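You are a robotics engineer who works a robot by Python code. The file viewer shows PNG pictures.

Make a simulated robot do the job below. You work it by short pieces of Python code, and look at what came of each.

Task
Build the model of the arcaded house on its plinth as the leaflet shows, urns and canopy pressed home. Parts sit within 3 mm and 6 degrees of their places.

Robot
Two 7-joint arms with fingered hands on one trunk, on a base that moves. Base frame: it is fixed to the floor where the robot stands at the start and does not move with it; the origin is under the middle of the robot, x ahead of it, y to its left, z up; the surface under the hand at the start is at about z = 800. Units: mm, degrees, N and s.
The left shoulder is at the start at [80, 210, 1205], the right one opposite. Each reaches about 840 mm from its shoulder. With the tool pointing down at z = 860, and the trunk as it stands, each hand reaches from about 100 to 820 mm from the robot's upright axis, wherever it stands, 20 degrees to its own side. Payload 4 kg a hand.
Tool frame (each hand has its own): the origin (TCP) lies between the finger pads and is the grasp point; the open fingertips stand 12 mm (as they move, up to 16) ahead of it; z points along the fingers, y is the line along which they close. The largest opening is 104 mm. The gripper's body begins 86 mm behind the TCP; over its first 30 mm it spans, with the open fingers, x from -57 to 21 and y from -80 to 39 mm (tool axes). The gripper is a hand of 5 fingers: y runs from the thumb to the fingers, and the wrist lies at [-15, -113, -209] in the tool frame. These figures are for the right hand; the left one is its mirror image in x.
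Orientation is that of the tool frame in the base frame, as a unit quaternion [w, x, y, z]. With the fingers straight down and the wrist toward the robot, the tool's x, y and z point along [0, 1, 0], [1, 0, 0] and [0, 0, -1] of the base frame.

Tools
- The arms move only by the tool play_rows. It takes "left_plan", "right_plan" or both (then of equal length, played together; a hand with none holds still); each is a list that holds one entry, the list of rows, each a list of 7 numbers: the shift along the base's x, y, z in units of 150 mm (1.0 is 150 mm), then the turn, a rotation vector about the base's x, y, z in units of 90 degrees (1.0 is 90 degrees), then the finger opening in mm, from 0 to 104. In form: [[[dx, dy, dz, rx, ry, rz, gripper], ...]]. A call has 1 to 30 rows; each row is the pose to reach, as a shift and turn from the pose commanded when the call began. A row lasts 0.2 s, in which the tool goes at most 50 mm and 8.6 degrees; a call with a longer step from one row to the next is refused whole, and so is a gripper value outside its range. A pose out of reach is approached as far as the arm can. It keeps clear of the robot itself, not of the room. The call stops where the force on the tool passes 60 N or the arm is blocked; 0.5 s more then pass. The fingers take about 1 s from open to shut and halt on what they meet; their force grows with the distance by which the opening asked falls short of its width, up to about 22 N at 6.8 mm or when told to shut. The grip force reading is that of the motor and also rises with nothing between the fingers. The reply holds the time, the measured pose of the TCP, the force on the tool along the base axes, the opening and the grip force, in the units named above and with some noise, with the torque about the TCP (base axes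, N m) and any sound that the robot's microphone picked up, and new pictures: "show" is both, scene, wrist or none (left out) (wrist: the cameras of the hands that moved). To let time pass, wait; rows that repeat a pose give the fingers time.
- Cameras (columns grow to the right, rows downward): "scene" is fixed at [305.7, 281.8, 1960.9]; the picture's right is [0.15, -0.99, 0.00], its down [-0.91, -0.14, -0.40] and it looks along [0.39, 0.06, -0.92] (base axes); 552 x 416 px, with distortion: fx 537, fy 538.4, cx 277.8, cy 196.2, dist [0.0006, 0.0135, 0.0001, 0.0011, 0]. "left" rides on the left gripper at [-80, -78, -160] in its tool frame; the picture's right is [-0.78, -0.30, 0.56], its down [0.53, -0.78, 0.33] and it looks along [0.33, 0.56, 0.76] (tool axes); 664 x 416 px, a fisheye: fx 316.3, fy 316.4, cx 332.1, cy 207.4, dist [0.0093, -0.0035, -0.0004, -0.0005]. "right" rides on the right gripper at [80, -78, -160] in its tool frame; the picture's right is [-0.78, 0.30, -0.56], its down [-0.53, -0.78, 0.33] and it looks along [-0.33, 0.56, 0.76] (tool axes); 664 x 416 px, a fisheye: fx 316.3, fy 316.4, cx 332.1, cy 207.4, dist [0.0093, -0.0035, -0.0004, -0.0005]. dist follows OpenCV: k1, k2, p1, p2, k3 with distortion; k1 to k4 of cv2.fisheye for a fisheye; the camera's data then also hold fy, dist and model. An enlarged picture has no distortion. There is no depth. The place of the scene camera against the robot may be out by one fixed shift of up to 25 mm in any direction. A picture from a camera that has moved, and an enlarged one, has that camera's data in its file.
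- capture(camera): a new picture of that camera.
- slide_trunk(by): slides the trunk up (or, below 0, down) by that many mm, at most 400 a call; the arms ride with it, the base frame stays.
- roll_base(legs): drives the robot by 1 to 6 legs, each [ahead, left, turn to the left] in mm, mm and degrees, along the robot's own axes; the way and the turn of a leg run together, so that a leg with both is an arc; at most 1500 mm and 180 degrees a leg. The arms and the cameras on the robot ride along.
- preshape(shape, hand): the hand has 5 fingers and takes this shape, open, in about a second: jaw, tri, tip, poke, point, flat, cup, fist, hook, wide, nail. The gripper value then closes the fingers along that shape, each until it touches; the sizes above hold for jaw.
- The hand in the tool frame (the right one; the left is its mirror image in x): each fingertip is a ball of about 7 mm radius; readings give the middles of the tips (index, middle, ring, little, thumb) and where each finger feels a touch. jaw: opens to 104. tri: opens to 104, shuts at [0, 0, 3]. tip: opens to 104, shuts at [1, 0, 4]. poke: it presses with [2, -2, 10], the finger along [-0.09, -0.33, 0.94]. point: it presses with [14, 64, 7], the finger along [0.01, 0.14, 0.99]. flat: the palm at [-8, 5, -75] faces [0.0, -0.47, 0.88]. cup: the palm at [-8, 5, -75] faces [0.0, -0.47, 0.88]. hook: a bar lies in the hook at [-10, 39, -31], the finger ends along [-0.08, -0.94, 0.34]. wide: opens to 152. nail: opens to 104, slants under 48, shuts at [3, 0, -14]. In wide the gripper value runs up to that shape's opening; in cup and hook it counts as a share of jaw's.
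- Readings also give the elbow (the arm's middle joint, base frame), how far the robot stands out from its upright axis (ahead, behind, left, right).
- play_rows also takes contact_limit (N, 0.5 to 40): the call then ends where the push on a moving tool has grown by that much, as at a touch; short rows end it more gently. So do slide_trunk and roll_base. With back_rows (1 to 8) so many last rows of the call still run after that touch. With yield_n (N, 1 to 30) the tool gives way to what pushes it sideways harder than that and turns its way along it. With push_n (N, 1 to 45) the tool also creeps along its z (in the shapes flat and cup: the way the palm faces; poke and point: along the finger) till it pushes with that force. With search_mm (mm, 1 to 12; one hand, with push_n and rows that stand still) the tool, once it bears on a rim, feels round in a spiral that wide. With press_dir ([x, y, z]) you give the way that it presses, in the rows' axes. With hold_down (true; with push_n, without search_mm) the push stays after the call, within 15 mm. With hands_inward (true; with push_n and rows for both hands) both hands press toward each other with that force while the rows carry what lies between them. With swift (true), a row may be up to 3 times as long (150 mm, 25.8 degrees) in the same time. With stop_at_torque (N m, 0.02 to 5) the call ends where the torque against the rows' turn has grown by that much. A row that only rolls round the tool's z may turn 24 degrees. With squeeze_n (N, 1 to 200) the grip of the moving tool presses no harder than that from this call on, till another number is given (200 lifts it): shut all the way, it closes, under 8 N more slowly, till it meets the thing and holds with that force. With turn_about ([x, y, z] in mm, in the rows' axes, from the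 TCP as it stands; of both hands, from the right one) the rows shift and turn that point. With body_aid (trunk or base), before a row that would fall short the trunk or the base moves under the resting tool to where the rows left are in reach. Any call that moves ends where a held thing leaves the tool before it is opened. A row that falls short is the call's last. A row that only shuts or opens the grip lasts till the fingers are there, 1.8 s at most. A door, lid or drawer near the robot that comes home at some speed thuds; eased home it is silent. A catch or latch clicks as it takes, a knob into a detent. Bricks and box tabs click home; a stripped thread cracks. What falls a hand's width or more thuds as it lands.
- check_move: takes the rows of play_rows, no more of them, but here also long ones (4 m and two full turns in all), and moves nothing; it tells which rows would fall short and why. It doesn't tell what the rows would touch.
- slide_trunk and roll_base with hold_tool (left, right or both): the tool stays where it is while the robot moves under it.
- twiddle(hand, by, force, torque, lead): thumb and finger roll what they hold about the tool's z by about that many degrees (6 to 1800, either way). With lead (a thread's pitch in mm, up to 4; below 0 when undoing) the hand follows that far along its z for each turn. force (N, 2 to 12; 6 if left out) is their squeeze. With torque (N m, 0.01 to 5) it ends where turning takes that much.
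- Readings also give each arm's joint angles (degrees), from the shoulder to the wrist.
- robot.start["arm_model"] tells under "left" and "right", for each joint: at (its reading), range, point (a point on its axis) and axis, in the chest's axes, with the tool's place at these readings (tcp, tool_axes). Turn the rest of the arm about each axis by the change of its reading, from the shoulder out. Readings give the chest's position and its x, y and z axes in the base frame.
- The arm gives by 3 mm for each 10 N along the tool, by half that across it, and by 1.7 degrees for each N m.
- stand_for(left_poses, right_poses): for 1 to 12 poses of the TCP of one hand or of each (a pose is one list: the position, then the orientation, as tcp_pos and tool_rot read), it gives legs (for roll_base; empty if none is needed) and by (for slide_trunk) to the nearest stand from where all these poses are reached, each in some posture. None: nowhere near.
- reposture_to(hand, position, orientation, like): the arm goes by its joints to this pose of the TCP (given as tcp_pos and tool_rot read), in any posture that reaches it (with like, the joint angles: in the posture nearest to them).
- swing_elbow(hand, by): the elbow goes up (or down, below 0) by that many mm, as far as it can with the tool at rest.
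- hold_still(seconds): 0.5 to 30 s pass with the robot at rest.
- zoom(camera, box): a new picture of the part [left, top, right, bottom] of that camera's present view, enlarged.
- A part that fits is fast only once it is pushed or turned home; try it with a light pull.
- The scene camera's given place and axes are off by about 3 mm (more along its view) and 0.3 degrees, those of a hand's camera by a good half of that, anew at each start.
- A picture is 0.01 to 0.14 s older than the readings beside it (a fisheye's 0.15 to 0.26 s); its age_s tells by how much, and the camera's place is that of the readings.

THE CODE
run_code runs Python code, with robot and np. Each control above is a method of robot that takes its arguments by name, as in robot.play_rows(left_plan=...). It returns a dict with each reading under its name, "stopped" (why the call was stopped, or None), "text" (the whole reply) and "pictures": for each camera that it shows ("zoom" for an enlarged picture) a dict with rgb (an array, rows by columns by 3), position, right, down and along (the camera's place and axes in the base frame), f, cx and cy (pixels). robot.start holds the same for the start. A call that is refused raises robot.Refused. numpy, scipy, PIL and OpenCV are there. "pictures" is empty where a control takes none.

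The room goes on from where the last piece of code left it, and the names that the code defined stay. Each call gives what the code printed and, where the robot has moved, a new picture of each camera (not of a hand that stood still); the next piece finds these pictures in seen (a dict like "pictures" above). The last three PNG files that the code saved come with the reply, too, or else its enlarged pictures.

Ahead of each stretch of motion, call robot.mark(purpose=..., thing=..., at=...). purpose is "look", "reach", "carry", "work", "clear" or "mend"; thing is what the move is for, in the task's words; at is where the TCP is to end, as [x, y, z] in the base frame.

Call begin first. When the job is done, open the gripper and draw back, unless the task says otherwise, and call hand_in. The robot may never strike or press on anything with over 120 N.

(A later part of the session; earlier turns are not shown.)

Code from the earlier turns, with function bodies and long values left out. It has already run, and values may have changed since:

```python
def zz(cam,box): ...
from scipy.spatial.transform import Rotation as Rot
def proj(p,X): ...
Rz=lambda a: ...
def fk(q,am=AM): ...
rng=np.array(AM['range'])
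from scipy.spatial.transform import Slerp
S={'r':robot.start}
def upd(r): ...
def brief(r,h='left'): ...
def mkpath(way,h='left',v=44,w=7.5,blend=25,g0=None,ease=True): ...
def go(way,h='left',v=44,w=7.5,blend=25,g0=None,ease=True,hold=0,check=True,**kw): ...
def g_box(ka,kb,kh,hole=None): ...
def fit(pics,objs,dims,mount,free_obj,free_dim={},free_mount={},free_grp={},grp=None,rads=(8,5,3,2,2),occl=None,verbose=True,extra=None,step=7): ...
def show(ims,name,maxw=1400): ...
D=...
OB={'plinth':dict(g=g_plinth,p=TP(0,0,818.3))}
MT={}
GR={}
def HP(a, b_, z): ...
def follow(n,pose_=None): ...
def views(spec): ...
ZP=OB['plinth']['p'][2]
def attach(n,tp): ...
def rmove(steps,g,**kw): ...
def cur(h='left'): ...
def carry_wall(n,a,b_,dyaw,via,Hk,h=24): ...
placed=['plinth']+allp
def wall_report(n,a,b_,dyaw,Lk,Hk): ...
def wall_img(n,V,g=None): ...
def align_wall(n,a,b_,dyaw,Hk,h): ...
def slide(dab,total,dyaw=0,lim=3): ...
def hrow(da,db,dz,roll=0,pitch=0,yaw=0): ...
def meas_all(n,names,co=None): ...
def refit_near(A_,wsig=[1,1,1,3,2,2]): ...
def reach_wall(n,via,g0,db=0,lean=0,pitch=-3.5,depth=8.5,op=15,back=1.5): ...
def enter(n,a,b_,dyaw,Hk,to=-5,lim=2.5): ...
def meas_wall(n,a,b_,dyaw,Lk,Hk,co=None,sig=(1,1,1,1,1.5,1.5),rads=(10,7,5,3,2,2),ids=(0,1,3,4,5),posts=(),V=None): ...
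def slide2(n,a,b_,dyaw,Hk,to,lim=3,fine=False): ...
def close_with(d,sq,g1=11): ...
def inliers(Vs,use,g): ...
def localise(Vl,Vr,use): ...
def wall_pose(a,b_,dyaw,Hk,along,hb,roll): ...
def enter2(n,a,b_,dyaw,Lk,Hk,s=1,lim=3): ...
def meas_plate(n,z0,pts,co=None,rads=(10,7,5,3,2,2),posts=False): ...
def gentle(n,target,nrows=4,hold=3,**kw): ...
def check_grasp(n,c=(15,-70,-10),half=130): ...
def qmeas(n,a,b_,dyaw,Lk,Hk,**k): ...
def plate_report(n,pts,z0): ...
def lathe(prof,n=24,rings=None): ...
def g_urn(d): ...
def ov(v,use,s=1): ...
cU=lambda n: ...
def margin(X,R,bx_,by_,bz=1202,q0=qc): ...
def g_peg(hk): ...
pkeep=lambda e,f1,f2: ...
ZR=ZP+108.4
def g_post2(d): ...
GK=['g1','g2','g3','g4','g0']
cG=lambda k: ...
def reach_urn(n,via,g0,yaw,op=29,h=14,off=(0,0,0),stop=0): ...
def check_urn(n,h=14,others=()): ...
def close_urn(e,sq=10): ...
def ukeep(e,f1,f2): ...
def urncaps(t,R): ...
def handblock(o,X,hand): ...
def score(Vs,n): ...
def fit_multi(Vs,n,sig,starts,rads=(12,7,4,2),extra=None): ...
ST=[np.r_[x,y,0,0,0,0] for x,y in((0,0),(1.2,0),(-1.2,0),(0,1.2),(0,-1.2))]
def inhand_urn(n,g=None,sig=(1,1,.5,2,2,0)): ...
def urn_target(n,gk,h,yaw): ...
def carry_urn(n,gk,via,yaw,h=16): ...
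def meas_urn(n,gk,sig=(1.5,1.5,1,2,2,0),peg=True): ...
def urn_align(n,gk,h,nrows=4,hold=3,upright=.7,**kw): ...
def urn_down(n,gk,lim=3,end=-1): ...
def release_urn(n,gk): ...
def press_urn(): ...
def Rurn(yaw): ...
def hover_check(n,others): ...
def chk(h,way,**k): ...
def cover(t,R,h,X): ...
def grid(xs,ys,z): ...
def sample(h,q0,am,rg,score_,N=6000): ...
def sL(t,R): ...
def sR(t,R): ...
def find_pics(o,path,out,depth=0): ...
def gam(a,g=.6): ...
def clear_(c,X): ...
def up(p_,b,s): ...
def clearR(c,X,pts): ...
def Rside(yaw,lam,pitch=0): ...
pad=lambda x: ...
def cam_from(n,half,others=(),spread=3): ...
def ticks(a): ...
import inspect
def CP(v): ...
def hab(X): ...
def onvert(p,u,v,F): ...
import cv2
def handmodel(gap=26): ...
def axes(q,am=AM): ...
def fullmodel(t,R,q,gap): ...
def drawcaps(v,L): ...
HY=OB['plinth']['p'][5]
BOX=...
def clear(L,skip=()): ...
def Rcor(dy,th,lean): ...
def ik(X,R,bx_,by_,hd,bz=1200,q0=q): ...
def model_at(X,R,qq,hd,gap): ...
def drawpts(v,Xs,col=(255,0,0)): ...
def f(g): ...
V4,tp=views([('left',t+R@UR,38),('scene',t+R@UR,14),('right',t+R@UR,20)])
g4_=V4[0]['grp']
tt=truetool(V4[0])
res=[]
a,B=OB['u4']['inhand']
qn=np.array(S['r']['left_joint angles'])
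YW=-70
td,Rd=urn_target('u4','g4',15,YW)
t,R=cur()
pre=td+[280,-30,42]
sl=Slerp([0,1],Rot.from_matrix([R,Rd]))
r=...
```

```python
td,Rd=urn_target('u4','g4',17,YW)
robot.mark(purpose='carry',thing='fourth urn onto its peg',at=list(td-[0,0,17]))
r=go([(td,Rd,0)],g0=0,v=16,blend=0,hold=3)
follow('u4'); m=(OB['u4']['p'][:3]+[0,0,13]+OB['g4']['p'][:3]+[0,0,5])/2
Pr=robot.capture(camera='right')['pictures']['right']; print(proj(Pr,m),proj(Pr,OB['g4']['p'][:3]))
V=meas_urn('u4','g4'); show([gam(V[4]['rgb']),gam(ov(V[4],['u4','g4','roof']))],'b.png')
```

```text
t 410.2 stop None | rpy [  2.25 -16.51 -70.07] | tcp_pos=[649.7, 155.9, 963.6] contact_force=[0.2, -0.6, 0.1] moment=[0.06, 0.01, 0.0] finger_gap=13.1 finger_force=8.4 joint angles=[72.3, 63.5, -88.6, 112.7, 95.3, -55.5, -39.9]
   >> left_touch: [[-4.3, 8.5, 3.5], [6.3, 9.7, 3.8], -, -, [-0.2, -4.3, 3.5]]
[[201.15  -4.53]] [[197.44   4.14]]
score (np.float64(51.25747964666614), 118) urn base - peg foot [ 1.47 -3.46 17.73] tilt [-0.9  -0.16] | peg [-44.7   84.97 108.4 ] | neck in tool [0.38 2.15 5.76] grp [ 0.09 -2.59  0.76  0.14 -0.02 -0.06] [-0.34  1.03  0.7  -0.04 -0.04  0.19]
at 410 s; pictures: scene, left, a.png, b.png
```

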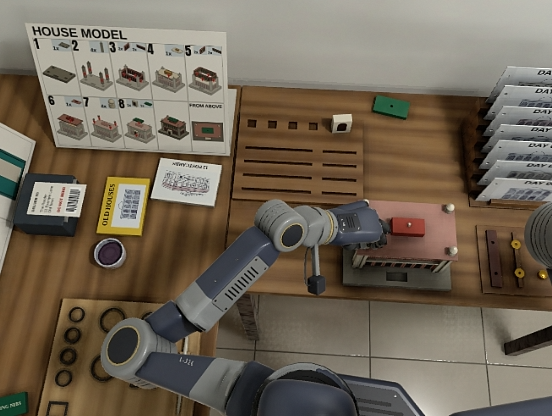

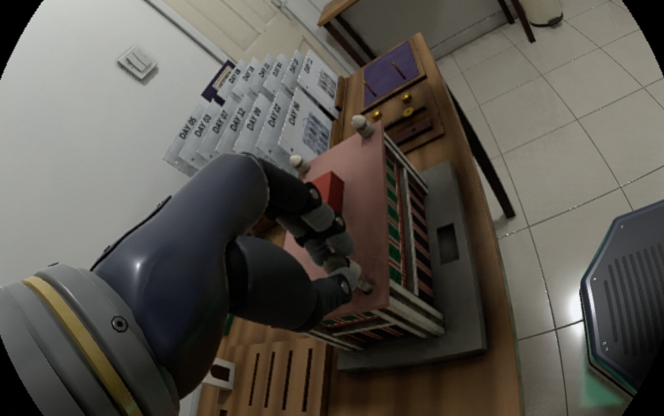

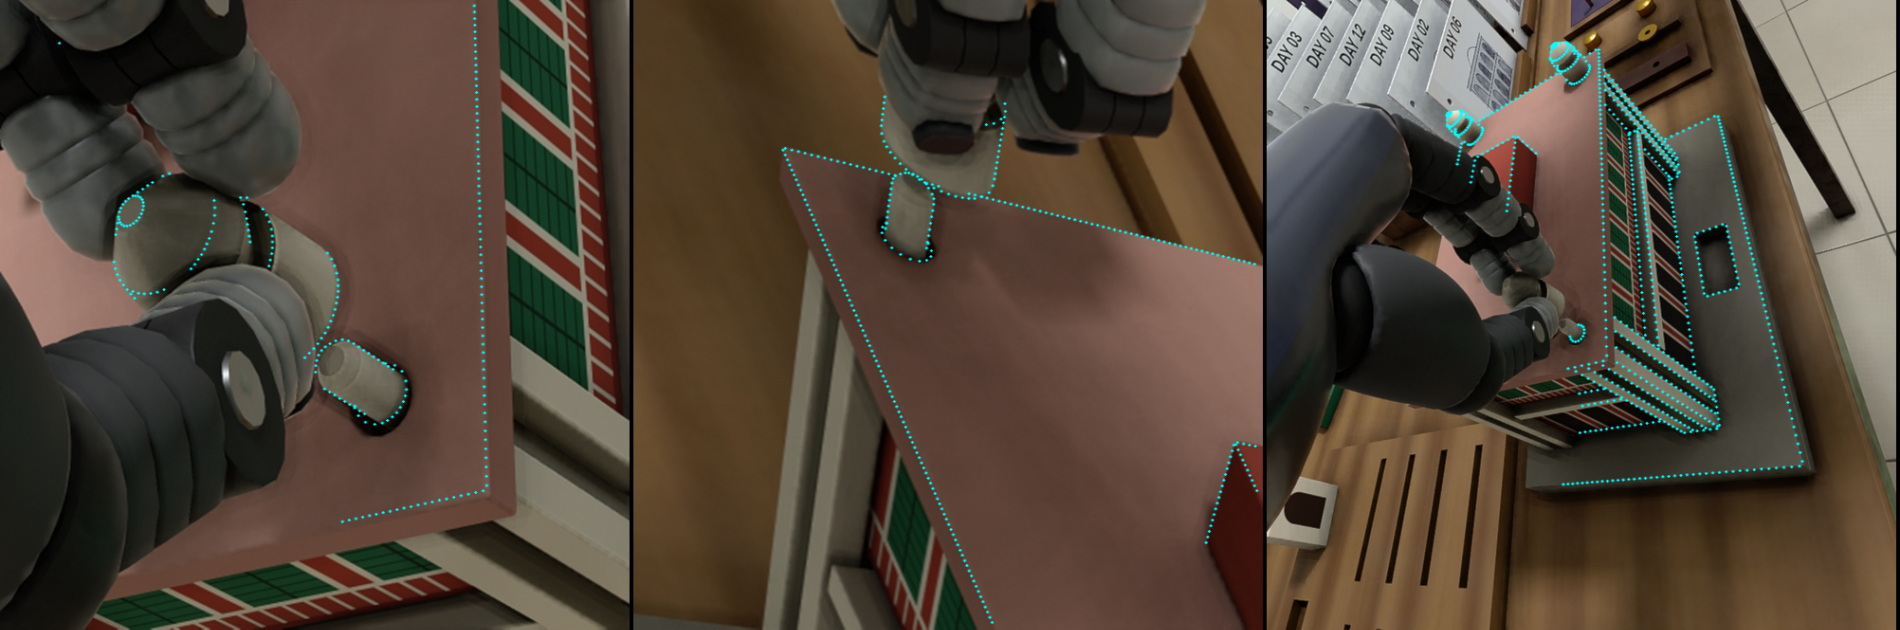

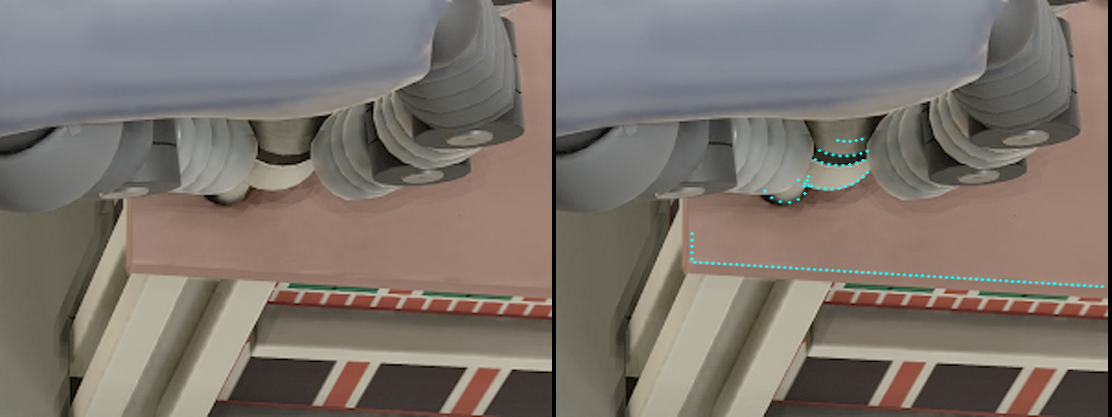

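```python
r=urn_align('u4','g4',12.4)
V=meas_urn('u4','g4'); show([gam(V[4]['rgb']),gam(ov(V[4],['u4','g4','roof']))],'b.png')
```

```text
corr [-1.38  3.26 -5.29  0.58  0.27 -0.  ]
t 411.7 stop None | rpy [  2.39 -15.82 -70.21] | tcp_pos=[648.9, 158.4, 957.9] contact_force=[-0.7, 0.7, 1.5] moment=[-0.02, 0.0, 0.04] finger_gap=13.1 finger_force=8.1 joint angles=[72.9, 63.1, -89.4, 112.4, 94.8, -55.6, -40.7]
   >> left_touch: [[-4.4, 9.6, 4.1], [5.9, 9.7, 3.3], -, -, [-0.6, -3.8, 2.3]]
score (np.float64(53.426856889497955), 104) urn base - peg foot [ 0.64 -0.58 11.28] tilt [-0.93 -0.38] | peg [-44.74  84.95 108.4 ] | neck in tool [0.35 2.21 5.62] grp [ 0.5  -1.74  1.04  0.09 -0.13 -0.11] [-0.4   1.03  0.73 -0.03 -0.04  0.18]
at 412 s; pictures: scene, left, a.png, b.png
```

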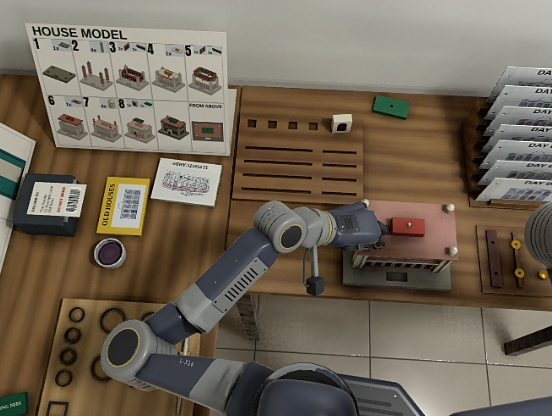

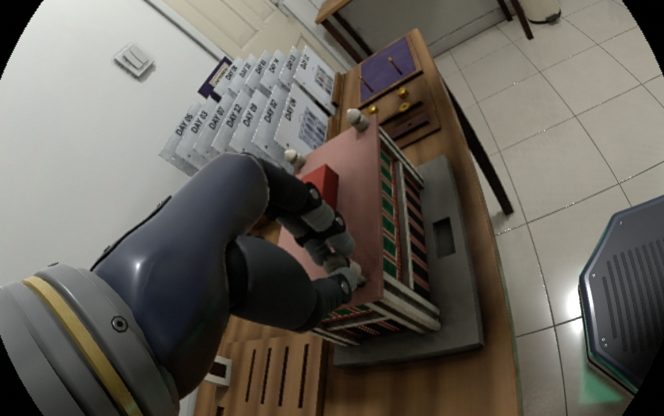

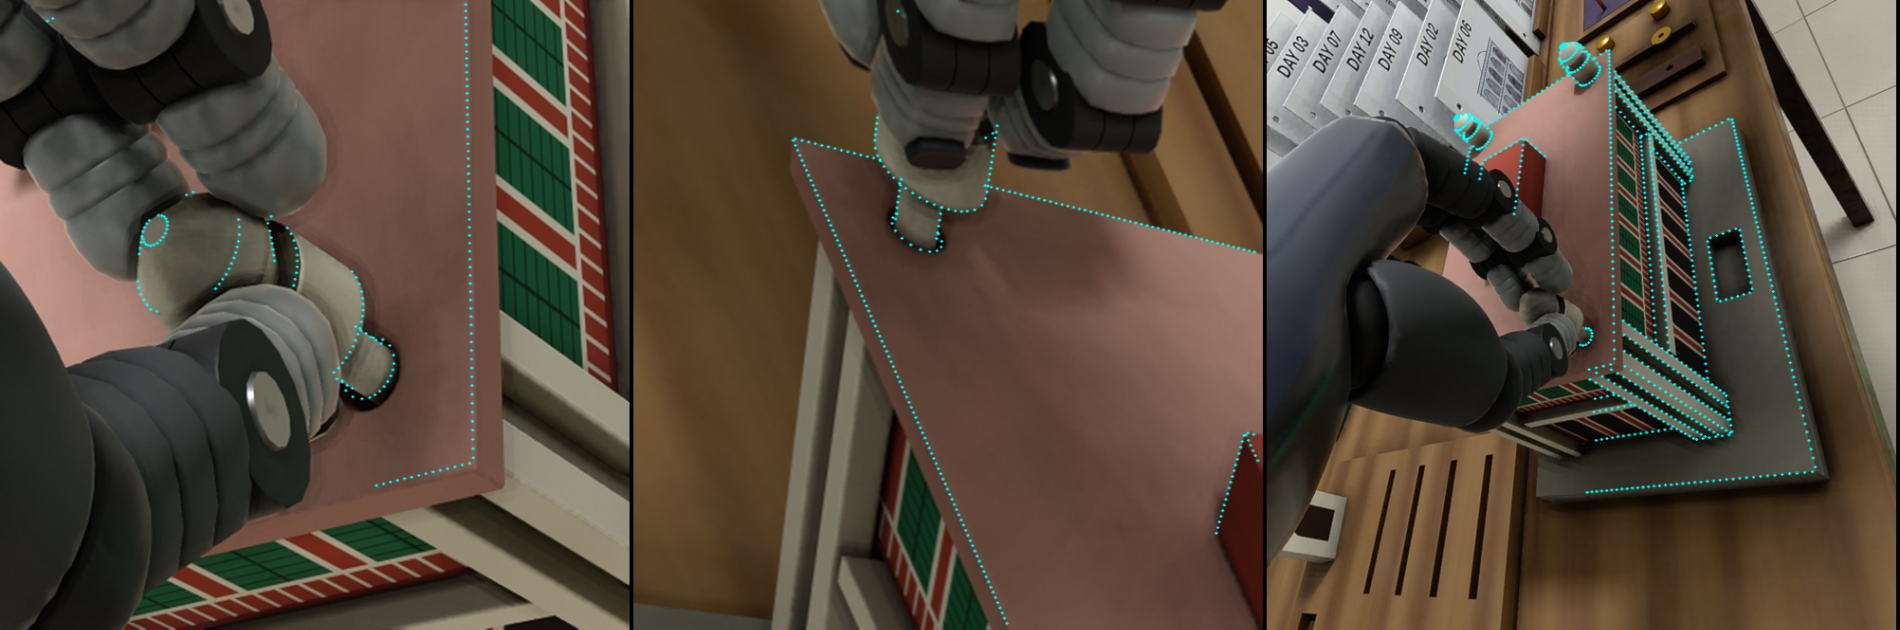

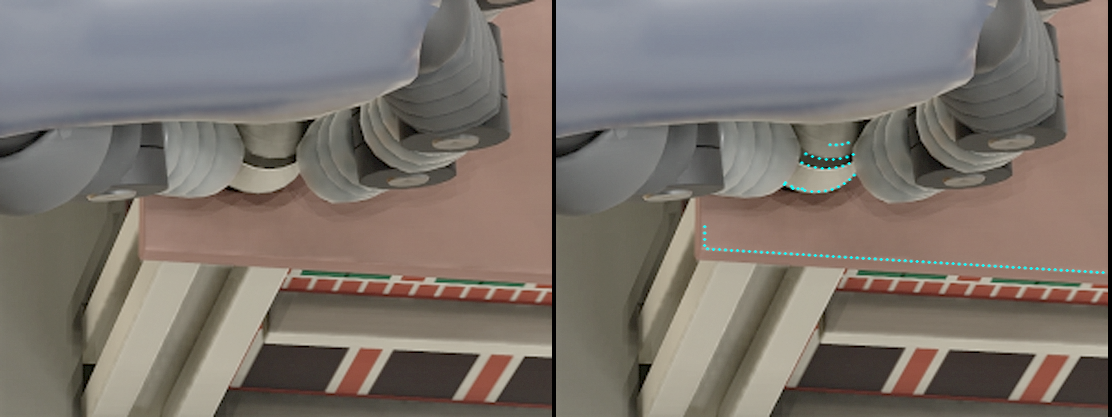

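```python
robot.mark(purpose='carry',thing='fourth urn onto its peg',at=list(cur()[0]-[0,0,11.3]))
r=urn_down('u4','g4',end=-2.5)
```

```text
t 415.0 stop stopped in row 13 (left hand): the force on the tool changed by as much as was asked; the commanded pose now lies on the row's line, as far along as the tool got | rpy [  2.39 -15.82 -70.21] | tcp_pos=[647.4, 158.3, 947.2] contact_force=[0.6, -1.6, -1.2] moment=[0.04, 0.0, -0.01] finger_gap=11.5 finger_force=8.5 joint angles=[73.7, 62.6, -91.6, 112.1, 94.4, -54.2, -42.1]
   >> left_touch: [[-4.4, 9.2, 3.9], [6.7, 10.3, 2.5], -, -, [-0.8, -4.1, 2.5]]
   >> heard: snap
went down 10.99087001852945
['heard: snap']
at 415 s; pictures: scene, left
```

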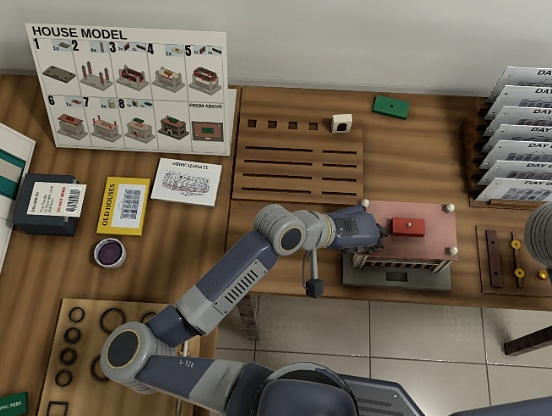

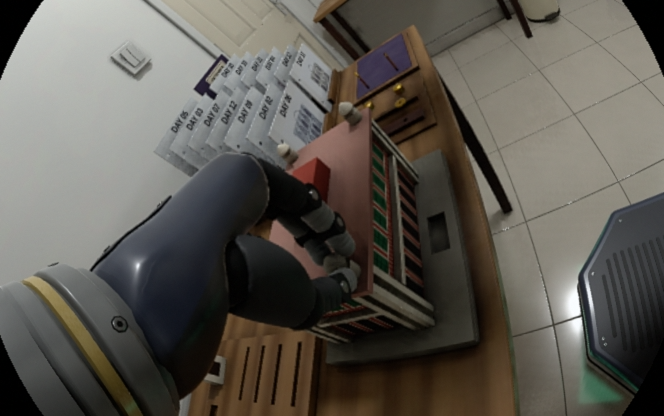

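```python
r=press_urn()
V=meas_urn('u4','g4',peg=False); show([gam(V[4]['rgb']),gam(ov(V[4],['u4','g4','roof']))],'b.png')
```

```text
t 416.0 stop None | rpy [  2.53 -16.32 -70.1 ] | tcp_pos=[647.2, 157.5, 945.5] contact_force=[0.8, 0.3, 8.7] moment=[-0.08, -0.01, -0.05] finger_gap=11.6 finger_force=13.9 joint angles=[74.1, 62.0, -91.8, 111.9, 94.4, -54.1, -42.8]
   >> left_touch: [[-4.0, 8.2, 4.0], [7.0, 10.1, 2.0], -, -, [0.7, -3.1, 3.3]]
score (np.float64(46.86018959859149), 89) urn base - peg foot [ 0.05 -0.28  0.43] tilt [-1.28 -1.54] | peg [-44.74  84.95 108.4 ] | neck in tool [0.96 2.71 4.61] grp [ 0.24 -1.94  1.11  0.18 -0.15 -0.12] [-0.57  1.02  0.36 -0.02 -0.    0.14]
at 416 s; pictures: scene, a.png, b.png
```

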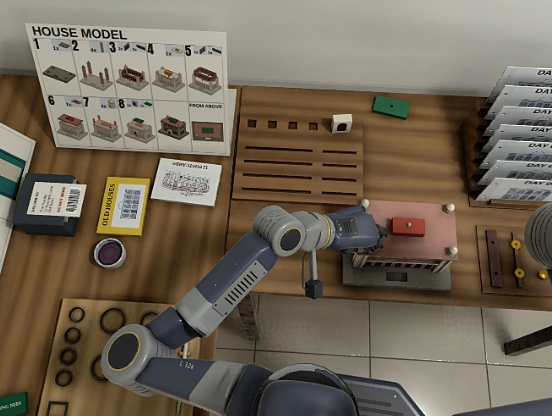

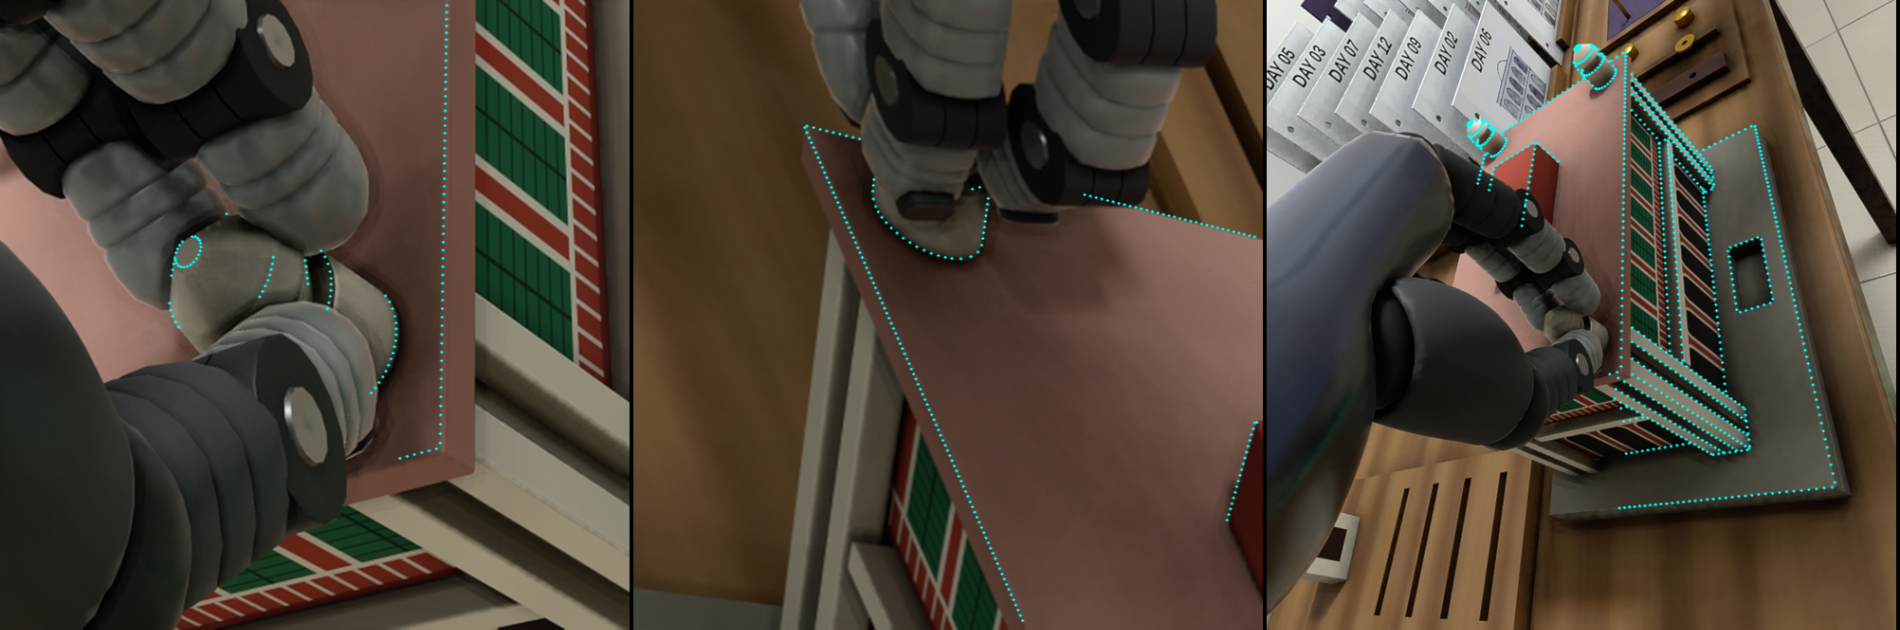

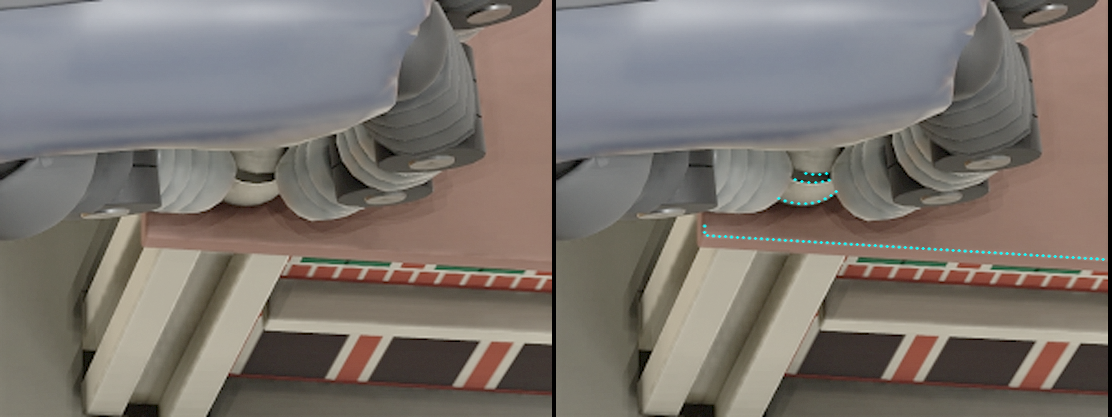

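```python
robot.mark(purpose='work',thing='try the urn with a light pull',at=list(cur()[0]+[0,0,3]))
r=rmove([(0,0,2),(0,0,4),(0,0,4.5),(0,0,4.5),(0,0,4.5)],0); print(r.get('left_mean force'))
V=meas_urn('u4','g4',peg=False)
```

```text
t 417.3 stop None | rpy [  2.37 -15.93 -70.21] | tcp_pos=[647.4, 159.8, 945.7] contact_force=[-0.3, 0.6, 0.3] moment=[-0.02, -0.01, 0.04] finger_gap=11.7 finger_force=10.2 joint angles=[73.8, 62.3, -91.5, 112.1, 94.3, -54.4, -42.3]
   >> left_touch: [[-4.1, 7.5, 3.5], [7.3, 10.0, 3.4], -, -, [0.6, -3.9, 2.8]]
[0.36, -0.17, 0.18]
score (np.float64(49.563313229077295), 125) urn base - peg foot [-0.02  0.08  1.17] tilt [ 0.58 -3.33] | peg [-44.74  84.95 108.4 ] | neck in tool [0.59 2.67 4.73] grp [-0.37 -1.04  0.98  0.02 -0.1  -0.05] [-0.31  1.08  0.92 -0.03 -0.06  0.17]
at 417 s; pictures: scene, a.png
```

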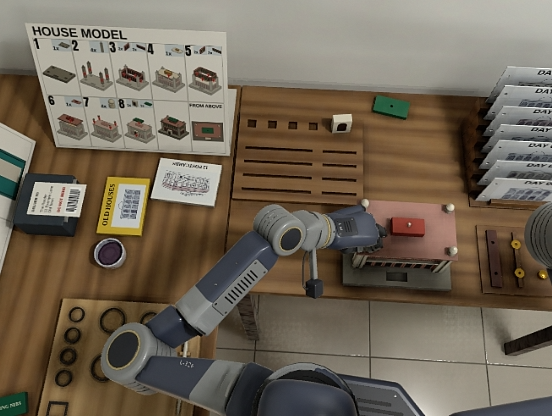

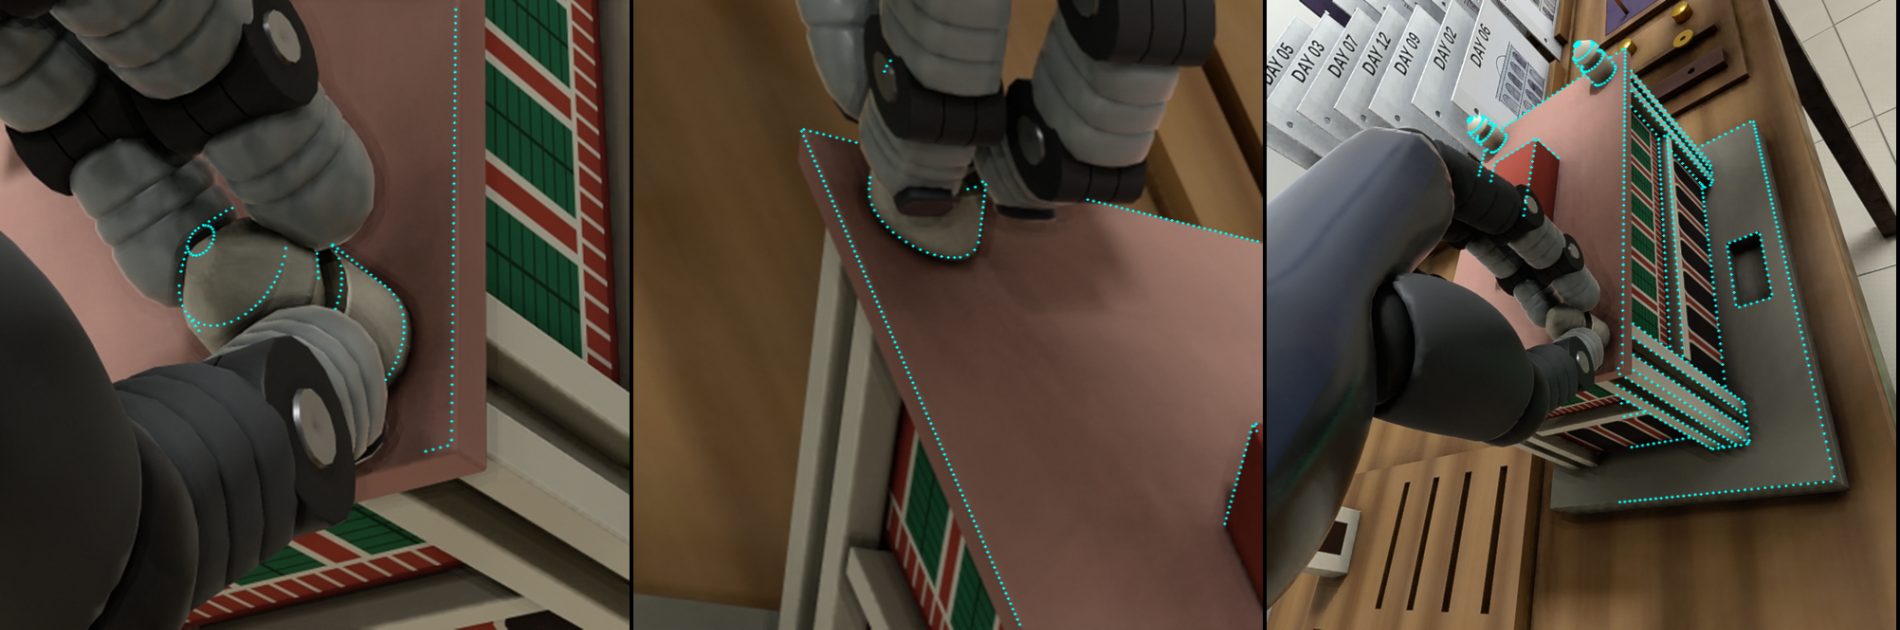

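```python
print(OB['porch'],{k:v for k,v in D.items() if 'p' in k.lower()} if isinstance(D,dict) else D)
print(OB['roof'], OB['canopy'], OB['g0'])
BOX0=dict(BOX)
BOX.clear(); BOX.update({'roof':([-59,-99,921],[59,99,928.2]),'body':([-53,-93,819],[53,93,921]),'plinth':([-85,-115,790],[85,115,819.8]),
 'u4':([-53,77,928],[-37,93,954]),'u1':([37,77,928],[53,93,954]),'u3':([-53,-93,928],[-37,-77,954]),'block':([-15,-30,928],[15,30,958]),
 'parts rack':([40,90,790],[340,370,812]),'table':([-120,-600,700],[412,376,799.7]),'wall':BOX0['wall']})
qn=np.array(S['r']['left_joint angles']); pp=OB['porch']['p']
for lam in (45,50,55):
    Rg=Rside(pp[5],lam); Xp=pp[:3]+[0,0,-13]-Rg@[0,0,3]
    qq,e=ik(Xp,Rg,231,36,0,1202,qn); c=clear(model_at(Xp,Rg,qq,0,66)); print(lam,'pick',np.round(qq),round(e,1),{k_:round(float(v)) for k_,v in sorted(c.items(),key=lambda x:x[1])[:4]})
    Rq=Rside(HY,lam)
    for dz in (0,14):
        Xq=HP(-69,0,ZP-10+52-13+dz)-Rq@[0,0,3]
        qq,e=ik(Xq,Rq,231,36,0,1202,qq); x,Rr,pts=fk(qq); c=clear(model_at(Xq,Rq,qq,0,44 if dz else 62)); print('   place',np.round(qq),round(e,1),'elbow',np.round(pts[3]+[231,42,1202]),{k_:round(float(v)) for k_,v in sorted(c.items(),key=lambda x:x[1])[:4]})
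zl=zz('scene',[95,92,225,150]); show([cv2.resize(zl['rgb'],None,fx=2.4,fy=2.4,interpolation=cv2.INTER_CUBIC)],'a.png',1900)
```

```text
{'g': <function g_box.<locals>.g at 0x7f2cfb94d4e0>, 'p': array([982.06, 222.72, 864.53,   0.  ,   0.  ,  11.98]), 'pol': <function <lambda> at 0x7f2cfb94f920>} {'pw': 19.8, 'pg': 7.0, 'pL': 112.4, 'PA': 159.99811357097994, 'PB': 230.39874848400243, 'poa': 20, 'pob': 44, 'poh': 50.77565344196127, 'pr': 2.994051986078266, 'ph': 9.80451776707157, 'ph0': 9.096908836114853}
{'g': <function g_roof at 0x7f2cfb94c9a0>, 'p': array([702.93,  72.24, 928.07,   0.03,  -0.03,   4.84]), 'inhand': (array([-0.67, -2.61, 15.32]), array([[ 0.01,  1.  ,  0.  ],
       [ 1.  , -0.01,  0.03],
       [ 0.03,  0.  , -1.  ]]))} {'p': array([1067.03,  103.48,  811.35,    0.  ,    0.  ,   -7.3 ]), 'g': <function g_box.<locals>.g at 0x7f2cfba05260>} {'p': array([703.1 ,  72.3 , 948.14,   0.  ,   0.  ,   0.  ]), 'g': <function g_peg.<locals>.g at 0x7f2cfb927920>, 'keep': <function <lambda> at 0x7f2cfb927380>}
45 pick [  27.   63.  -75.   40.   99.  -30. -106.] 0.0 {('hand', 'parts rack'): 27, ('hand', 'table'): 39, ('cam', 'roof'): 76, ('cam', 'parts rack'): 81}
   place [  80.   30. -127.  118.    8.  -44.  -40.] 0.0 elbow [320. 411. 949.] {('hand', 'body'): 0, ('hand', 'roof'): 5, ('hand', 'plinth'): 16, ('hand', 'table'): 36}
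   place [  79.   29. -125.  120.   10.  -47.  -41.] 0.0 elbow [323. 408. 947.] {('hand', 'body'): 0, ('hand', 'roof'): 3, ('hand', 'plinth'): 30, ('hand', 'u3'): 42}
50 pick [  29.   60.  -75.   44.   98.  -26. -109.] 0.0 {('hand', 'parts rack'): 27, ('hand', 'table'): 39, ('cam', 'parts rack'): 65, ('cam', 'roof'): 76}
   place [  75.   36. -131.  118.   -6.  -40.  -24.] 0.0 elbow [343. 436. 969.] {('hand', 'body'): 0, ('hand', 'roof'): 10, ('hand', 'plinth'): 16, ('hand', 'table'): 36}
   place [  70.   39. -128.  120.   -6.  -43.  -20.] 0.0 elbow [363. 444. 979.] {('hand', 'body'): 0, ('hand', 'roof'): 8, ('hand', 'plinth'): 30, ('hand', 'u3'): 45}
55 pick [  30.   57.  -74.   46.   97.  -21. -114.] 0.0 {('hand', 'parts rack'): 27, ('hand', 'table'): 38, ('cam', 'parts rack'): 48, ('cam', 'table'): 60}
   place [  71.   40. -135.  117.  -21.  -39.   -9.] 0.0 elbow [363. 449. 984.] {('hand', 'body'): 1, ('hand', 'plinth'): 15, ('hand', 'roof'): 16, ('hand', 'table'): 36}
   place [  63.   46. -132.  119.  -22.  -43.   -1.] 0.0 elbow [ 399.  459. 1006.] {('hand', 'body'): 1, ('hand', 'roof'): 14, ('hand', 'plinth'): 29, ('hand', 'u3'): 49}
at 417 s; pictures: a.png
```

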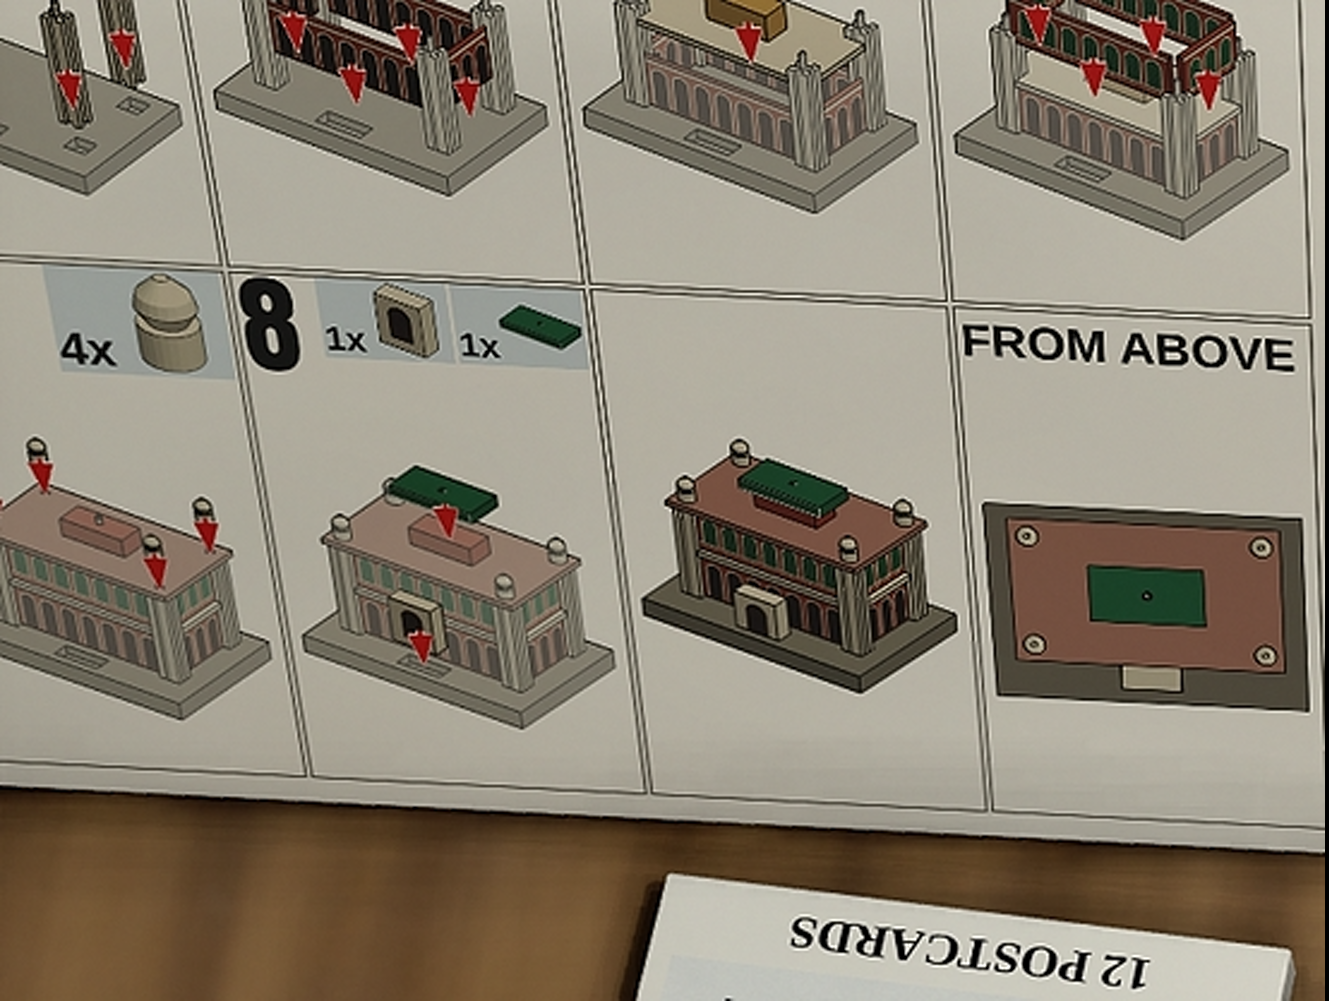

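```python
print(D)
for n in ['floor','W1','W2','W3','W4','w1','w2','w3','w4']: print(n,hab(OB[n]['p'][:3]),OB[n]['p'][3:])
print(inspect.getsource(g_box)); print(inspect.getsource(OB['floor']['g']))
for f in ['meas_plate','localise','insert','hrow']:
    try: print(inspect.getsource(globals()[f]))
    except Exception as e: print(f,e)
```

```text
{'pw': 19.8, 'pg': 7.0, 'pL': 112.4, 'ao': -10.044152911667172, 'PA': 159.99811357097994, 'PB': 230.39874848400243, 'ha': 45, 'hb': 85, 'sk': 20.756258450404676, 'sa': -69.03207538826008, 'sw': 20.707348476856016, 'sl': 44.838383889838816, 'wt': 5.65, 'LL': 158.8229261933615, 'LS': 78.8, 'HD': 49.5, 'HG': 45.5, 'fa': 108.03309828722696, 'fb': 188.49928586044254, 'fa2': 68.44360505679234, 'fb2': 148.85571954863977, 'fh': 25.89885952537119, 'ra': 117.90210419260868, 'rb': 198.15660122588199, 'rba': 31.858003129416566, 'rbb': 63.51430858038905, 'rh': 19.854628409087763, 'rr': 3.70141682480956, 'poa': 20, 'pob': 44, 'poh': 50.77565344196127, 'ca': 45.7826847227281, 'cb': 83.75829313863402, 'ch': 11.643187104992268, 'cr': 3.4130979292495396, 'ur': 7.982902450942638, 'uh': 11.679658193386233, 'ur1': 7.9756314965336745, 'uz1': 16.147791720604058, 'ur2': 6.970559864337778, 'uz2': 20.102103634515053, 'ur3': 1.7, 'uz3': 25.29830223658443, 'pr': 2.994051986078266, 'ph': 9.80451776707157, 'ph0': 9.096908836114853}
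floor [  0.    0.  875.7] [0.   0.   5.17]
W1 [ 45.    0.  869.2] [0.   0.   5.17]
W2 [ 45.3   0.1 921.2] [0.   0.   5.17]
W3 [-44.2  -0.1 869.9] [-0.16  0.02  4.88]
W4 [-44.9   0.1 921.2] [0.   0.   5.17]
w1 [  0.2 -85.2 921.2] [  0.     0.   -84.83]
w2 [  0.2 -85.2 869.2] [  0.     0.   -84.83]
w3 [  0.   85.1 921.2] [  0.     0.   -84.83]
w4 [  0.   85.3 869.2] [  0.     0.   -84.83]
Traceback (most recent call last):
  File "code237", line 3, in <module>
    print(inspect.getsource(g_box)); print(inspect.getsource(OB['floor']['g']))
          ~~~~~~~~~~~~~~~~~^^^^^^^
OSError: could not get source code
at 417 s; pictures: none, as the robot has not moved
```

```python
BOX['body']=([-48,-93,819],[48,93,921]); BOX['floor']=([-54,-94,869.5],[54,94,875.7])
def pathcheck(way,g0,bx_,by_,v=36,w=7,blend=25,n=3,every=1):
    t,R=cur(); rows=mkpath(way,'left',v,w,blend,g0,True); qq=np.array(S['r']['left_joint angles'])
    for rw in rows[::every]:
        Xi=t+np.array(rw[:3])*150; Ri=Rot.from_rotvec(np.array(rw[3:6])*90,degrees=True).as_matrix()@R
        qq,e=ik(Xi,Ri,bx_,by_,0,1202,qq); c=clear(model_at(Xi,Ri,qq,0,rw[6]))
        print(hab(Xi),round(rw[6]),round(e,1),{k_:round(float(v)) for k_,v in sorted(c.items(),key=lambda x:x[1])[:n]})
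LAM=54; Rg=Rside(pp[5],LAM); PG=np.array([-1.8,0,-17.]); PR=np.array([0,0,3.2])
Xp=pp[:3]+Rz(pp[5])@PG-Rg@PR
robot.mark(purpose='clear',thing='fourth urn',at=list(cur()[0]+[0,0,50]))
r=upd(robot.play_rows(left_plan=[[[0,0,0,0,0,0,21],[0,0,2.5/150,0,0,0,29]]])); brief(r)
OB['u4']['p'][:]=np.r_[OB['g4']['p'][:3],0,0,0]; placed.append('u4'); GK.remove('g4')
t,R=cur(); sl=Slerp([0,1],Rot.from_matrix([R,Rg]))
way=[(t+[0,0,48],R,32),(np.array([790,215,1005.]),sl(.5).as_matrix(),50),(Xp+[-45,-8,62],Rg,66),(Xp+[-8,-2,22],Rg,66),(Xp,Rg,66)]
pathcheck(way,29,231,36,v=38,blend=20)
```

```text
t 418.8 stop None | rpy [  2.37 -15.93 -70.21] | tcp_pos=[647.2, 157.7, 949.5] contact_force=[-0.3, -0.2, 0.3] moment=[0.01, 0.01, 0.0] finger_gap=28.6 finger_force=0.0 joint angles=[73.6, 62.5, -91.3, 112.2, 94.3, -54.4, -41.9]
[-46.9  89.7 963.2] 30 0.0 {('hand', 'u4'): 7, ('hand', 'roof'): 20, ('hand', 'body'): 29}
[-45.2  90.2 991.5] 32 0.0 {('hand', 'u4'): 25, ('hand', 'roof'): 47, ('hand', 'block'): 48}
[-14.2  99.6 998.2] 36 0.0 {('hand', 'u4'): 41, ('hand', 'u1'): 51, ('hand', 'block'): 52}
[  21.4  110.3 1000.3] 40 0.0 {('hand', 'u1'): 41, ('hand', 'block'): 60, ('hand', 'roof'): 65}
[  57.   121.1 1002.5] 45 0.0 {('hand', 'u1'): 41, ('hand', 'roof'): 66, ('hand', 'body'): 74}
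[  92.5  131.7 1004.2] 49 0.0 {('hand', 'u1'): 56, ('hand', 'roof'): 75, ('hand', 'body'): 86}
[124.6 131.5 988.5] 53 0.0 {('hand', 'u1'): 71, ('hand', 'roof'): 81, ('hand', 'body'): 94}
[155.7 128.5 968. ] 56 0.0 {('hand', 'u1'): 73, ('hand', 'roof'): 88, ('hand', 'body'): 100}
[186.8 125.4 947.6] 60 0.0 {('hand', 'u1'): 73, ('hand', 'roof'): 86, ('flange', 'u1'): 94}
[217.9 122.3 927.1] 63 0.0 {('cam', 'u1'): 75, ('cam', 'roof'): 76, ('hand', 'u1'): 78}
[247.6 120.4 904.9] 66 0.0 {('cam', 'roof'): 64, ('cam', 'u1'): 69, ('cam', 'body'): 71}
[271.4 122.1 879.4] 66 0.0 {('hand', 'parts rack'): 53, ('hand', 'table'): 65, ('cam', 'roof'): 67}
[283.2 123.3 860.1] 66 0.0 {('hand', 'parts rack'): 33, ('hand', 'table'): 45, ('cam', 'parts rack'): 58}
[287.2 123.9 849.4] 66 0.0 {('hand', 'parts rack'): 23, ('hand', 'table'): 35, ('cam', 'parts rack'): 48}
at 419 s; pictures: scene, left
```

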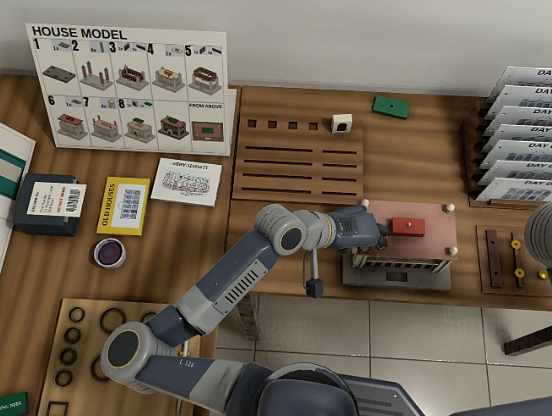

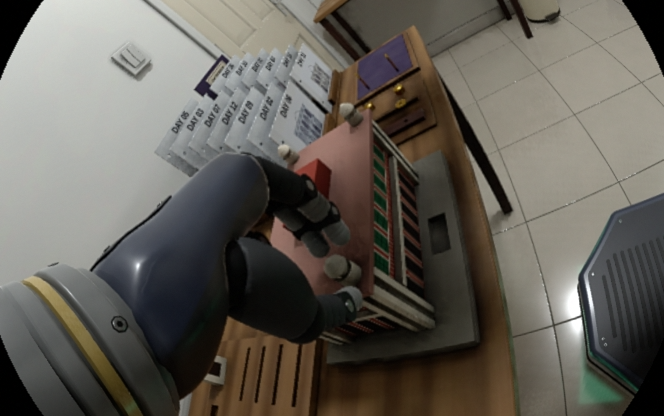

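```python
c=OB['u4']['p'][:3].copy(); m=c+[0,0,12]
V,tp=views([('left',m,42),('left',c+(HP(0,0,ZR)-c)*.3,150),('right',m,20),('right',HP(0,0,890),95),('left',c,90)])
use=[x for x in placed if x!='u4']; localise([V[1],V[4]],[V[3]],use+['g0']); tt=S['tp']
for v in (V[0],V[2]): v['hand']=urncaps(*tt)
print(fit_multi([V[0],V[2]],'u4',(1,1,1,2,2,0),ST), OB['u4']['p']-np.r_[c,0,0,0])
show([gam(ov(V[0],['u4','roof'])),gam(ov(V[2],['u4','roof']))],'a.png'); OB['u4']['p'][:]=np.r_[c,0,0,0]
t,R=cur(); way[0]=(t+[0,0,48],R,32)
robot.mark(purpose='reach',thing='porch',at=list(Xp))
r=go(way,g0=29,v=38,w=7,blend=20,hold=2); print(r['left_fingertips'])
```

```text
(np.float64(123.74092221847687), 256) [-0.11  0.19 -0.25  0.11 -0.07  0.  ]
t 422.4 stop None | rpy [ 54.11   0.46 -78.03] | tcp_pos=[976.7, 223.4, 848.8] contact_force=[-0.6, -0.6, -0.8] moment=[0.01, 0.01, -0.02] finger_gap=64.7 finger_force=0.0 joint angles=[32.4, 57.3, -75.8, 48.9, 94.9, -21.8, -110.6]
[[-8.2, 38.5, 3.9], [8.7, 40.0, 4.4], [24.9, -6.6, -55.0], [36.3, -8.3, -61.6], [0.1, -41.4, 3.1]]
at 422 s; pictures: scene, left, a.png
```

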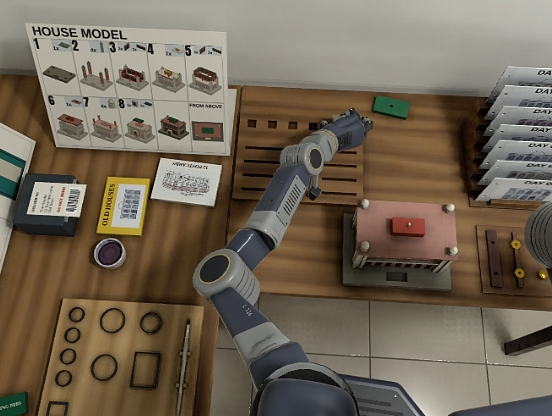

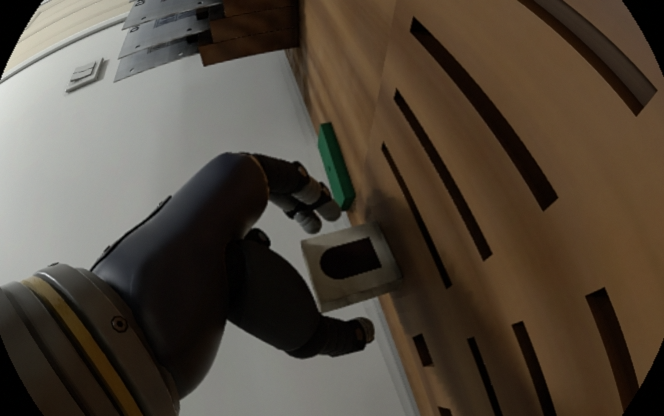

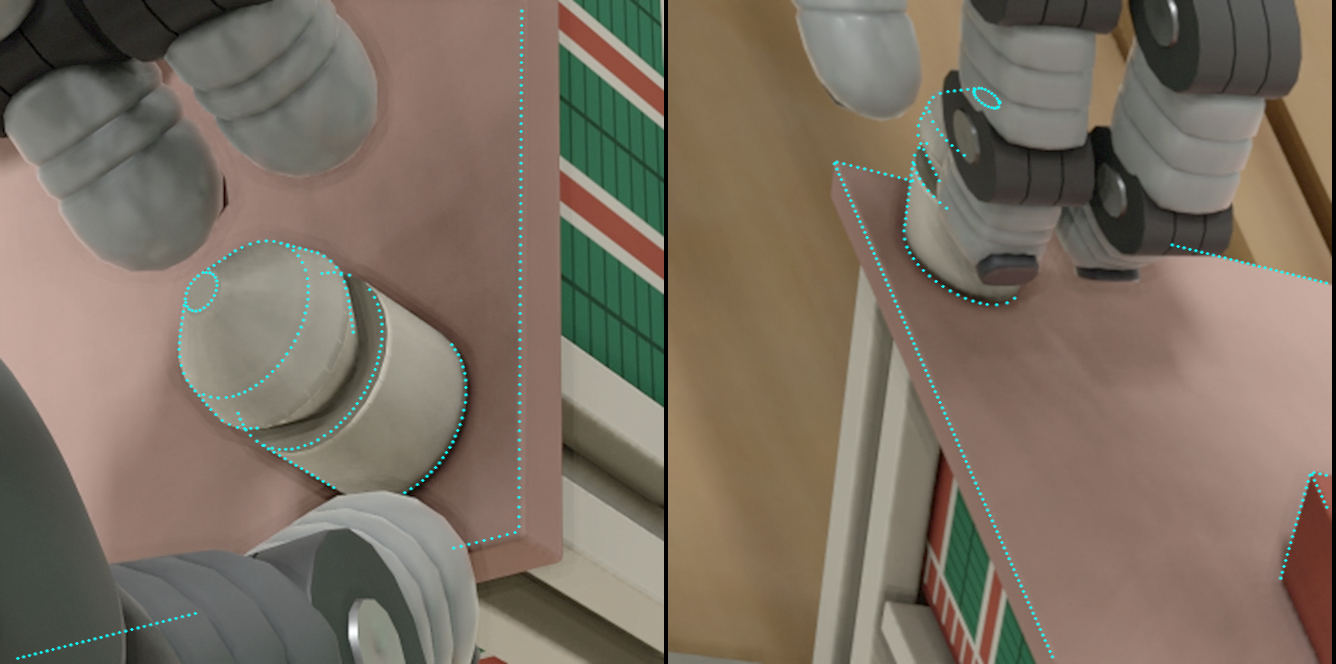

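```python
pc_=pp[:3]+[0,0,-25]
V,tp=views([('left',pc_,70),('left',pc_+[40,-60,-20],170),('right',pc_,24),('right',HP(100,40,860),110),('scene',pc_,20)])
gl_,gr_=V[0]['grp'],V[2]['grp']
GR[gl_]=np.array([0,-2,1,.1,0,0.]); GR[gr_]=np.array([-.4,1.05,.7,-.03,-.04,.17])
fit([(V[3],placed)],OB,D,MT,{},free_grp={gr_:[1,1,1,.1,.1,.1]},grp=GR,rads=(5,3,2),verbose=False,step=9)
print(GR[gr_])
show([ticks(gam(ov(V[0],['porch']))),gam(ov(V[2],['porch'])),gam(ov(V[1],['porch','canopy']))],'a.png',1990)
```

```text
[-0.6   1.08  0.95 -0.04 -0.03  0.19]
at 422 s; pictures: a.png
```

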